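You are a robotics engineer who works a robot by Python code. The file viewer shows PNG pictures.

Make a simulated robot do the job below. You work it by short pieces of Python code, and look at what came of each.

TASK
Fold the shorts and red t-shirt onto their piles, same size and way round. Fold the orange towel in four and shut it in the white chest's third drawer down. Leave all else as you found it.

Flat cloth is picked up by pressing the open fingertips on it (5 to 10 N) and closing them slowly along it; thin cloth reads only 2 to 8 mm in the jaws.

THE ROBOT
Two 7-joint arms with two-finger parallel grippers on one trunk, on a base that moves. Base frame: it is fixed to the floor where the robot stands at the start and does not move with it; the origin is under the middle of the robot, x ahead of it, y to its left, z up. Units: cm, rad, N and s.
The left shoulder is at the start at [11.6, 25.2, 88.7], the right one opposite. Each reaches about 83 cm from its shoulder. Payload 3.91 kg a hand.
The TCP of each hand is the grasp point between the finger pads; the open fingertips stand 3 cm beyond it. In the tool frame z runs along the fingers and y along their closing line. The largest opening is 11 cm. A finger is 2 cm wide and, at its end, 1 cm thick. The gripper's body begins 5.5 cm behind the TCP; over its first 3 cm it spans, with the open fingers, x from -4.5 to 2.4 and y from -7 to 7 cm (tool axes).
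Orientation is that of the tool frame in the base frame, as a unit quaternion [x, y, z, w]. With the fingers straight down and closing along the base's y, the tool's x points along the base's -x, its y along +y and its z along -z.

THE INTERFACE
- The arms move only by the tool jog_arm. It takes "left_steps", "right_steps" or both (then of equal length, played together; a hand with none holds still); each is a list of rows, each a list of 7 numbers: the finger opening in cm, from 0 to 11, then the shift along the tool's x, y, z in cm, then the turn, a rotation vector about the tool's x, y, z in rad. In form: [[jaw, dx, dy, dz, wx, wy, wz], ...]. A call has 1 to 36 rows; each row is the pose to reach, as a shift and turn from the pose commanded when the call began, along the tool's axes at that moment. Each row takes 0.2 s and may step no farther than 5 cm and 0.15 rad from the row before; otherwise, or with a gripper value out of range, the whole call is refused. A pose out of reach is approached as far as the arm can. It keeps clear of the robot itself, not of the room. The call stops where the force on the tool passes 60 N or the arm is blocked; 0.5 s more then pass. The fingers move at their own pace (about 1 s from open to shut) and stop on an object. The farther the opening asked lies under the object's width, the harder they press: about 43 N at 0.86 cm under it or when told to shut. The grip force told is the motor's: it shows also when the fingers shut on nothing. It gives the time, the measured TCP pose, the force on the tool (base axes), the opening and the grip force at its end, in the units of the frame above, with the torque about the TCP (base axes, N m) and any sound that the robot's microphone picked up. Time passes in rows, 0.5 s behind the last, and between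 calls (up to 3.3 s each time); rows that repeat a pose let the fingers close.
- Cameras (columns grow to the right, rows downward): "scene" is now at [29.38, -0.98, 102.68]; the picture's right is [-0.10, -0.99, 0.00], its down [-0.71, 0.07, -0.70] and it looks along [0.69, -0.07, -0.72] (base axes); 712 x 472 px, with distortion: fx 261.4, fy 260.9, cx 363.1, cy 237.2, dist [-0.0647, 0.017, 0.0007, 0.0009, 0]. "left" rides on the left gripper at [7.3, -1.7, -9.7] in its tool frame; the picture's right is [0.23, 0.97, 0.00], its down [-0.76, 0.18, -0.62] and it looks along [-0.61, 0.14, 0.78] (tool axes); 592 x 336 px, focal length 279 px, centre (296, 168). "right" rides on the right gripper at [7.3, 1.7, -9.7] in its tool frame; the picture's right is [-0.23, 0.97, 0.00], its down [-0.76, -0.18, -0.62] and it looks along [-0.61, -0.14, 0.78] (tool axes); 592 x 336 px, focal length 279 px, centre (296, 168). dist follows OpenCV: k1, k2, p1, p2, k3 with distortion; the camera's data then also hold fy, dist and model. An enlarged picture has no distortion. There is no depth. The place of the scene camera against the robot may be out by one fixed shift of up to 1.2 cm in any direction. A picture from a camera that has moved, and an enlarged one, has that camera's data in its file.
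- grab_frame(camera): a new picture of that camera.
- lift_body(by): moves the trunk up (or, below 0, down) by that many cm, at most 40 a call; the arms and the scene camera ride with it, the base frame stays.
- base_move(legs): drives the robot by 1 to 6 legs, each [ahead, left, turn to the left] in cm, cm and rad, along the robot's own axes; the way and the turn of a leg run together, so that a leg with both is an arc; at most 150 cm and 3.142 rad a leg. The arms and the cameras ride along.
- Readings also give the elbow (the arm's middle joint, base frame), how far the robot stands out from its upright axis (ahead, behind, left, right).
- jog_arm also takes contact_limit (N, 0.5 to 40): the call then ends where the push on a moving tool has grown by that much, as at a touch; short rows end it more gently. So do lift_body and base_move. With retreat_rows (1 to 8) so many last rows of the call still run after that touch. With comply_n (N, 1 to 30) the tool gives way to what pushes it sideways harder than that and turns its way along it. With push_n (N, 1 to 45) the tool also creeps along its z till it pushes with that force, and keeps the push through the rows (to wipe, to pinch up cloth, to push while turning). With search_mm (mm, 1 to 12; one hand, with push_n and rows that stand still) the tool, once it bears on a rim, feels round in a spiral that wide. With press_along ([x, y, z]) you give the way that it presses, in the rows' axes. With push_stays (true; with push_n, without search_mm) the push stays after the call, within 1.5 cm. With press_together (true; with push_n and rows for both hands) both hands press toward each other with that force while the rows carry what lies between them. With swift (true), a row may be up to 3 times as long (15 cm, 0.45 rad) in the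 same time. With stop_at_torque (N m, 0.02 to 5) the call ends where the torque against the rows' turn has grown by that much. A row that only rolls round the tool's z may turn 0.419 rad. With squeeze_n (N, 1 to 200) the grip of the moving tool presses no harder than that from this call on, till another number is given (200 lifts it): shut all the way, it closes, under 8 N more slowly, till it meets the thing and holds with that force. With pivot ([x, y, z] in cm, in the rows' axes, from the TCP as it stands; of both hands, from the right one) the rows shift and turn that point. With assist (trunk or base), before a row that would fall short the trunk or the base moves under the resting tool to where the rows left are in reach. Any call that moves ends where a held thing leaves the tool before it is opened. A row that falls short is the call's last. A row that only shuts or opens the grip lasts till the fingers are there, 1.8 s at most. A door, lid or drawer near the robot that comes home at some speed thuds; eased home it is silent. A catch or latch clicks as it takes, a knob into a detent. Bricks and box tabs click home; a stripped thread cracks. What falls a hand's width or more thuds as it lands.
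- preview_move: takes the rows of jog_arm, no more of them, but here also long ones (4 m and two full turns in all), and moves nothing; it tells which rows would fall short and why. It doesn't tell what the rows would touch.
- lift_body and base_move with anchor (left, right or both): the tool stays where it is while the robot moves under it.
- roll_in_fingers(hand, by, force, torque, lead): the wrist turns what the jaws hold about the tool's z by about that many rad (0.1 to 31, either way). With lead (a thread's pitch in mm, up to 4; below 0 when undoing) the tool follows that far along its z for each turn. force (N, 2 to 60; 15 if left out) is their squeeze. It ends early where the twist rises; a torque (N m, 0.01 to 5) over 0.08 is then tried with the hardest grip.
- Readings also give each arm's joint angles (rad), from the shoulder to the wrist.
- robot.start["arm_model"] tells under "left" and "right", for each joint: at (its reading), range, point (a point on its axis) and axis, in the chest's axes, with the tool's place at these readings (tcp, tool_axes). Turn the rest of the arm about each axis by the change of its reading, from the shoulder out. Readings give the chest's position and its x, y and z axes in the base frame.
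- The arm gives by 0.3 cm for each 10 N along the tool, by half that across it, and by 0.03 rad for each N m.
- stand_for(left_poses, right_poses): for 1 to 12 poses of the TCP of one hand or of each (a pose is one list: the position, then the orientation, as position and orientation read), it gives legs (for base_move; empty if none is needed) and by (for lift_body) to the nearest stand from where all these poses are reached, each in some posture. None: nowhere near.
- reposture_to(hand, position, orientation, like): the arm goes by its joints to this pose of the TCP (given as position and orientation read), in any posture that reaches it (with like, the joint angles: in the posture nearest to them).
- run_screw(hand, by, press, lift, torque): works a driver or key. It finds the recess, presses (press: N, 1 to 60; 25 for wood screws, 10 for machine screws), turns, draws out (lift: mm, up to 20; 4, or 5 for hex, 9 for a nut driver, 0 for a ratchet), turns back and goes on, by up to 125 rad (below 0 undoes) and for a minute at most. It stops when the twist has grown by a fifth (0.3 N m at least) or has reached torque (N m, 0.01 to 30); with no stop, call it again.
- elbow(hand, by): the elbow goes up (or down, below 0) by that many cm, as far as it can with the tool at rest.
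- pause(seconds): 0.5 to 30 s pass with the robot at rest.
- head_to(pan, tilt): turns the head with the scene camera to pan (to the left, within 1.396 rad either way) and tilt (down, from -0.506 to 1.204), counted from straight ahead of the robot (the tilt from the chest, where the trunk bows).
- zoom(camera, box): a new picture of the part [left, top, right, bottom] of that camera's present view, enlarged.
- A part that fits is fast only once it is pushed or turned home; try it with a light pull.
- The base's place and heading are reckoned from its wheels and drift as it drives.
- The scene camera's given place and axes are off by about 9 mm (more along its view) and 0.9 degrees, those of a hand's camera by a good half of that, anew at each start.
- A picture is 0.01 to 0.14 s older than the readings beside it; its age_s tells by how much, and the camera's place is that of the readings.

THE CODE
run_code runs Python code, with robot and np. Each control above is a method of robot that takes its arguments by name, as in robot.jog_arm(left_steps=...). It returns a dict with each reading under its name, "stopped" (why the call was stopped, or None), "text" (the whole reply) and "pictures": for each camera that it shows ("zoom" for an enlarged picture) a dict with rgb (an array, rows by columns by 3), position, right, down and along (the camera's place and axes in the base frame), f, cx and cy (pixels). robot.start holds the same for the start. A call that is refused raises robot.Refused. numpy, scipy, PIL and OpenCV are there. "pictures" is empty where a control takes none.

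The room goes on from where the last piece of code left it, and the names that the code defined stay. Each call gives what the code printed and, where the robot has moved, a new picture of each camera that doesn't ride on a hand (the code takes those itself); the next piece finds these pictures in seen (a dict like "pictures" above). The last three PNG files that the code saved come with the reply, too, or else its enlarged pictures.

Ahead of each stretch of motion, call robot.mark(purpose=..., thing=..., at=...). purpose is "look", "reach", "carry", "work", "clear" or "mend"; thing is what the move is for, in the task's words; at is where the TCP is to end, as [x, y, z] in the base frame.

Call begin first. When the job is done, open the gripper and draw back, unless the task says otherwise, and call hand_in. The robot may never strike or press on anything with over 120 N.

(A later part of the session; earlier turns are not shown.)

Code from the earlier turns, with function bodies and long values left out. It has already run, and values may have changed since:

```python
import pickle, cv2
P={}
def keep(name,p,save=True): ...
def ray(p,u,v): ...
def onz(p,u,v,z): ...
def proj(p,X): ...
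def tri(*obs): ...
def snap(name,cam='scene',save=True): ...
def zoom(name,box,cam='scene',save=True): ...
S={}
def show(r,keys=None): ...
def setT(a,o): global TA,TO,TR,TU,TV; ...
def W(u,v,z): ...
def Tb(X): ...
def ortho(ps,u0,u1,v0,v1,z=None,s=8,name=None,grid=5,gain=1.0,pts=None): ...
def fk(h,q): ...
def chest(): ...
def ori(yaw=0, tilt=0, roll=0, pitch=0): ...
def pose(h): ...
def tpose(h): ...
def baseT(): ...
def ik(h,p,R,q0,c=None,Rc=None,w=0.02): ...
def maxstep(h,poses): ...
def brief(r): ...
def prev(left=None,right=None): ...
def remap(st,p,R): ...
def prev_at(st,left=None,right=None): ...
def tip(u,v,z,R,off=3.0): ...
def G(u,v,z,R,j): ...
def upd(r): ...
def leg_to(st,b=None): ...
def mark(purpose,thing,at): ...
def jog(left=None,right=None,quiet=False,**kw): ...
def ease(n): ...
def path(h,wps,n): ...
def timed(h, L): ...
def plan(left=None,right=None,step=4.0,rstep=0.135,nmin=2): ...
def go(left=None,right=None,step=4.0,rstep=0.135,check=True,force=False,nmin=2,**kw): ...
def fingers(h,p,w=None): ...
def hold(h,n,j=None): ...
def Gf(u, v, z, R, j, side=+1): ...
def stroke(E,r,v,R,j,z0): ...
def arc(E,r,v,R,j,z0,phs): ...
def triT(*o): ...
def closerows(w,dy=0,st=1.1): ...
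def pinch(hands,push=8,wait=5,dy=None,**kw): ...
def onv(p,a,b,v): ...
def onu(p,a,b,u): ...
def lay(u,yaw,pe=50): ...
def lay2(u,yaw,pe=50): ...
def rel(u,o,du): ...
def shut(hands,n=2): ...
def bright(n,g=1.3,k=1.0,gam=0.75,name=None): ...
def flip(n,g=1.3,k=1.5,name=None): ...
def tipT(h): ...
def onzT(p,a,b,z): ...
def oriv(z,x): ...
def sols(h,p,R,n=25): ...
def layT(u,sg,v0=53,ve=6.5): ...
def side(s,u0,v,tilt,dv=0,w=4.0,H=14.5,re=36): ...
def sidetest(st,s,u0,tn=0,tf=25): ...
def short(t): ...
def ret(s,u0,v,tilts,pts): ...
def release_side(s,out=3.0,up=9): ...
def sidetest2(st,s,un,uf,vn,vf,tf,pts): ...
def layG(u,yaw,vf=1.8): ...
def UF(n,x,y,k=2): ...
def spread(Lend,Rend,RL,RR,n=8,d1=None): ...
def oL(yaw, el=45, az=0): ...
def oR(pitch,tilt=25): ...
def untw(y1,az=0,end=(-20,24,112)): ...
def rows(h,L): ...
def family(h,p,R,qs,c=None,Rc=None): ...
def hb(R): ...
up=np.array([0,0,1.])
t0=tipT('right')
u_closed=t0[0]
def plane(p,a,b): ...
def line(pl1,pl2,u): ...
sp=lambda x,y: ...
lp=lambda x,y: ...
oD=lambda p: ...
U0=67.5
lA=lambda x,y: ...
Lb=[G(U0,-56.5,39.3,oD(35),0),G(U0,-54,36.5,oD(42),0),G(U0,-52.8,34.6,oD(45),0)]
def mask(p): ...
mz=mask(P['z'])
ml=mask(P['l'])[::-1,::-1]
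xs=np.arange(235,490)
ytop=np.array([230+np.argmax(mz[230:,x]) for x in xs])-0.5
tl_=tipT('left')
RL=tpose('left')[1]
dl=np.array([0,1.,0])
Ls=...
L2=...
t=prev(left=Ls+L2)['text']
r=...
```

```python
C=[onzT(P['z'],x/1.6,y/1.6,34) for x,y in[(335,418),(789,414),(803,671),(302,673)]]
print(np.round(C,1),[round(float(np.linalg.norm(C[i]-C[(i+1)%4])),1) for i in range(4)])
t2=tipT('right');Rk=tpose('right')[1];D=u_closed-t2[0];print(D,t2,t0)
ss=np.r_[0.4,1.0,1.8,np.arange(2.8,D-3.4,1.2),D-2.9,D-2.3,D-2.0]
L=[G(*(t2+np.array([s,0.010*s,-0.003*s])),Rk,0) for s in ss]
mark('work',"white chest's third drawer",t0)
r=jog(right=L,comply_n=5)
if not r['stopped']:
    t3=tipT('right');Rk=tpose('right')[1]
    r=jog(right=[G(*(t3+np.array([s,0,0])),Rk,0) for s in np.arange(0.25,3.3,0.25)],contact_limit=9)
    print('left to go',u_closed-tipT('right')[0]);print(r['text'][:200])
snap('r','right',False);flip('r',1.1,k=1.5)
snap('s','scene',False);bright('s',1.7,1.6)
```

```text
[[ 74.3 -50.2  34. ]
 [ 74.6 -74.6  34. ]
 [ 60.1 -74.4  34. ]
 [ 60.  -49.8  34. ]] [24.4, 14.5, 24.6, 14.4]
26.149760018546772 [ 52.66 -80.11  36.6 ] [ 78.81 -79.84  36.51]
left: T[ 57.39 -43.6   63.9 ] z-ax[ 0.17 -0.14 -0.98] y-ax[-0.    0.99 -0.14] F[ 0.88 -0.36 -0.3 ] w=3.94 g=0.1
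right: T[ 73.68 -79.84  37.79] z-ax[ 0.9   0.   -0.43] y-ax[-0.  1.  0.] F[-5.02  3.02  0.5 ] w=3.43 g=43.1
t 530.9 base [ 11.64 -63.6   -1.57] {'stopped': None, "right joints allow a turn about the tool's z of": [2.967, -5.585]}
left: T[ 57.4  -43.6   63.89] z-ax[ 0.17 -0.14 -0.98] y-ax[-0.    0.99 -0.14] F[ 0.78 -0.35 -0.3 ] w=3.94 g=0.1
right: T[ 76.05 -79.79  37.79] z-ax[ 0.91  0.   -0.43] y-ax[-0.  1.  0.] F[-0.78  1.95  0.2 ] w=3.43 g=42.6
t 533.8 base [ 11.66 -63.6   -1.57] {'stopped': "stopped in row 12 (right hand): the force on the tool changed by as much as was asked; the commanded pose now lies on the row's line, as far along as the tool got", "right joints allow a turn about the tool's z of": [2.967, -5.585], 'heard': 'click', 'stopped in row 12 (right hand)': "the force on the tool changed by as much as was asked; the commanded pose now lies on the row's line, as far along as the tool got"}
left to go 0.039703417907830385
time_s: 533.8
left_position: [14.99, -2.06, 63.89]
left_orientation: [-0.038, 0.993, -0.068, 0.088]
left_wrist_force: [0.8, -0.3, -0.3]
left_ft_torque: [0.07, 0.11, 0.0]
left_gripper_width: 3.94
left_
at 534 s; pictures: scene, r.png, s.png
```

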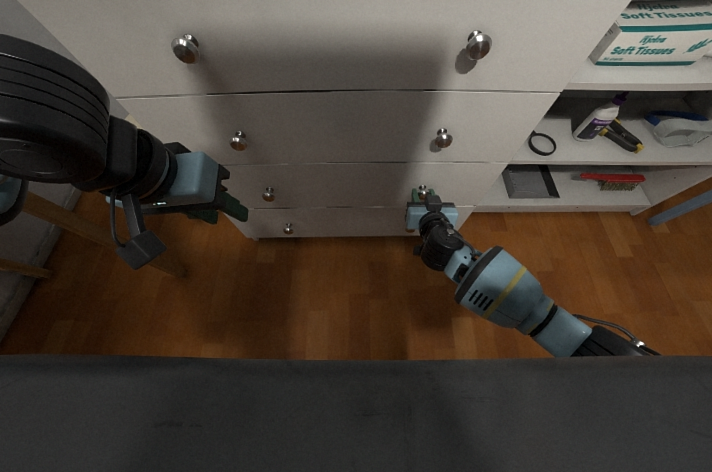

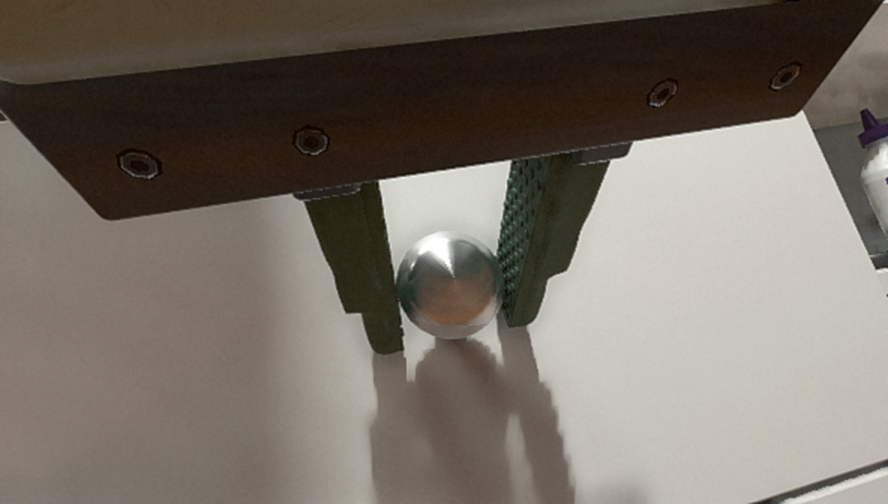

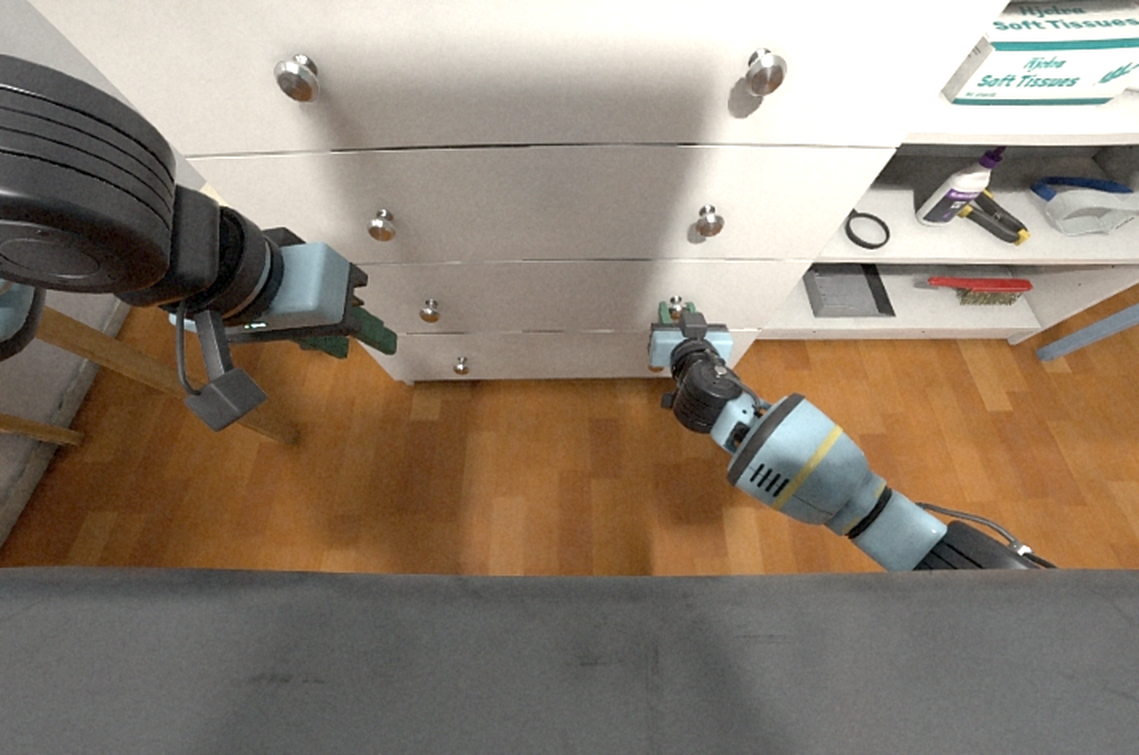

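```python
t4=tipT('right');Rk=tpose('right')[1];z_=Rk[:,2]
L=[G(*t4,Rk,5),G(*t4,Rk,6),G(*(t4-0.6*z_),Rk,6.5)]+[G(*(t4-s*z_),Rk,7) for s in (2,4.5,7.5,10.5,13.5,16,17)]
print(short(prev(right=L)['text']))
mark('clear',"white chest's third drawer",t4-17*z_)
r=jog(right=L)
zoom('z',[200,110,540,260]);bright('z',1.8,1.6)
a=P['c5']['rgb'].astype(float);snap('s','scene',False);b=P['s']['rgb'].astype(float)
for nm,(x,y) in dict(R3=(423,192),L3=(269,194),R2=(443,138),R1=(478,45)).items():
    res=cv2.matchTemplate(b[y-16:y+16,x-16:x+16].astype(np.float32),a[y-10:y+10,x-10:x+10].astype(np.float32),cv2.TM_CCOEFF_NORMED)
    print(nm,np.array(np.unravel_index(res.argmax(),res.shape))-6,round(float(res.max()),2))
mark('look','piles',tipT('right'))
upd(robot.head_to(pan=1.39,tilt=0.35))
snap('f','scene',False);bright('f',1.4,1.8)
```

```text
every row is in reach
left: T[ 57.4  -43.6   63.88] z-ax[ 0.17 -0.14 -0.98] y-ax[-0.    0.99 -0.14] F[ 0.49 -0.23 -0.2 ] w=3.94 g=0.1
right: T[ 60.65 -80.08  45.01] z-ax[ 0.91  0.   -0.43] y-ax[-0.  1.  0.] F[0.33 0.48 0.2 ] w=7.02 g=0.0
t 536.7 base [ 11.65 -63.6   -1.57] {'stopped': None, "right joints allow a turn about the tool's z of": [2.618, -5.411]}
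R3 [0 0] 0.99
L3 [0 0] 0.97
R2 [0 0] 0.99
R1 [0 0] 0.99
at 539 s; pictures: scene, z.png, f.png
```

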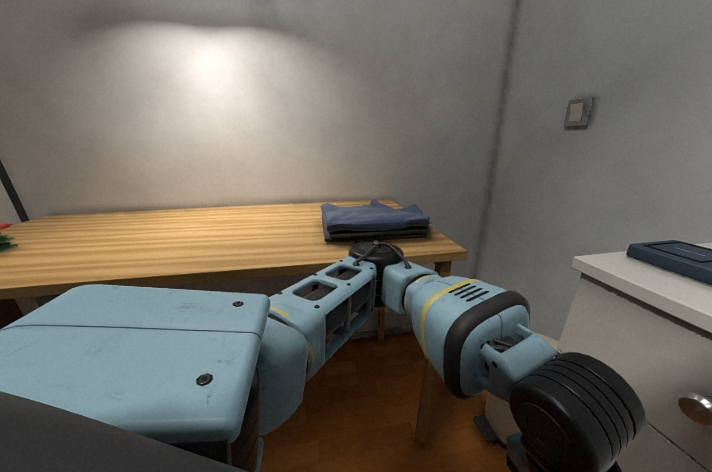

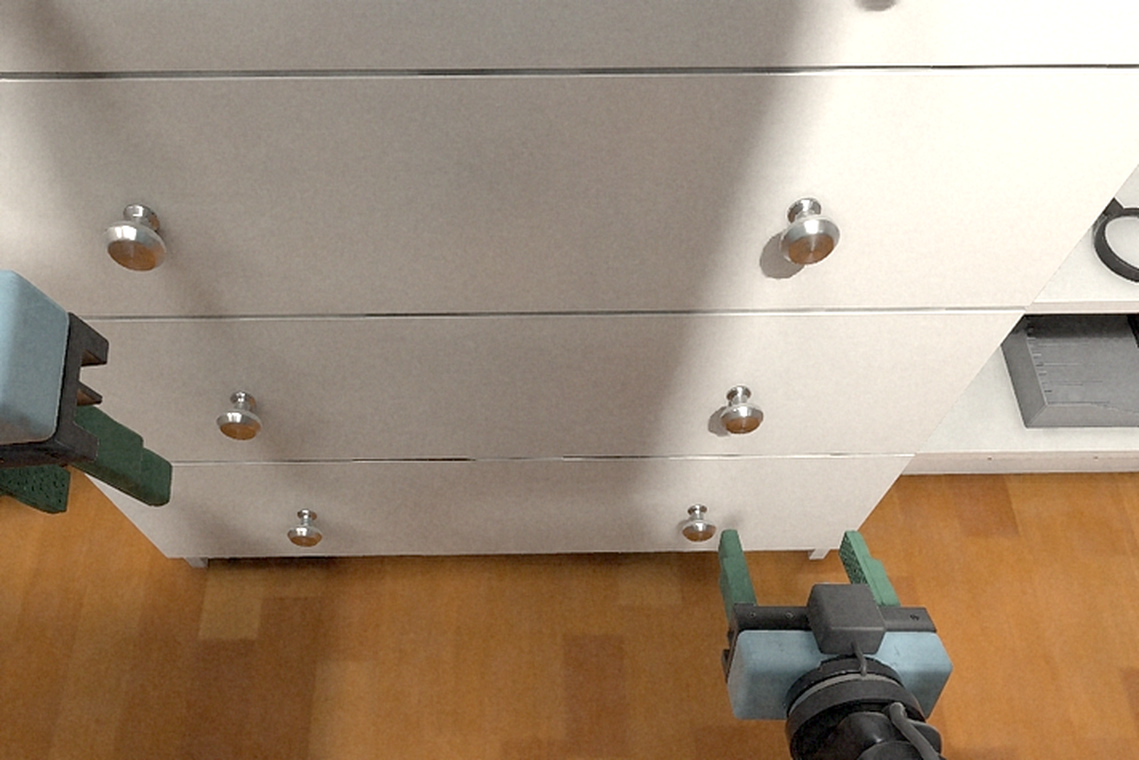

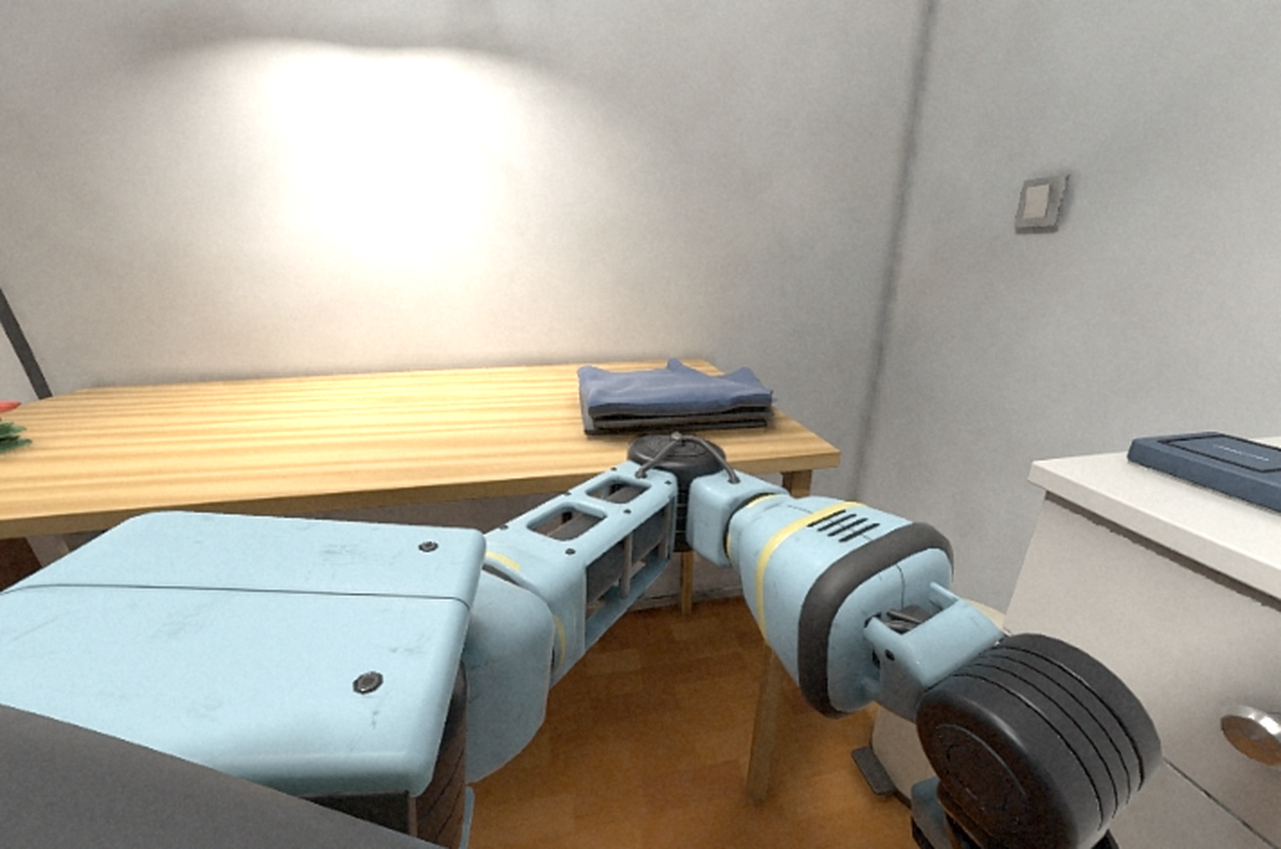

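Request:
hand_in()

```text
Handed in.
```

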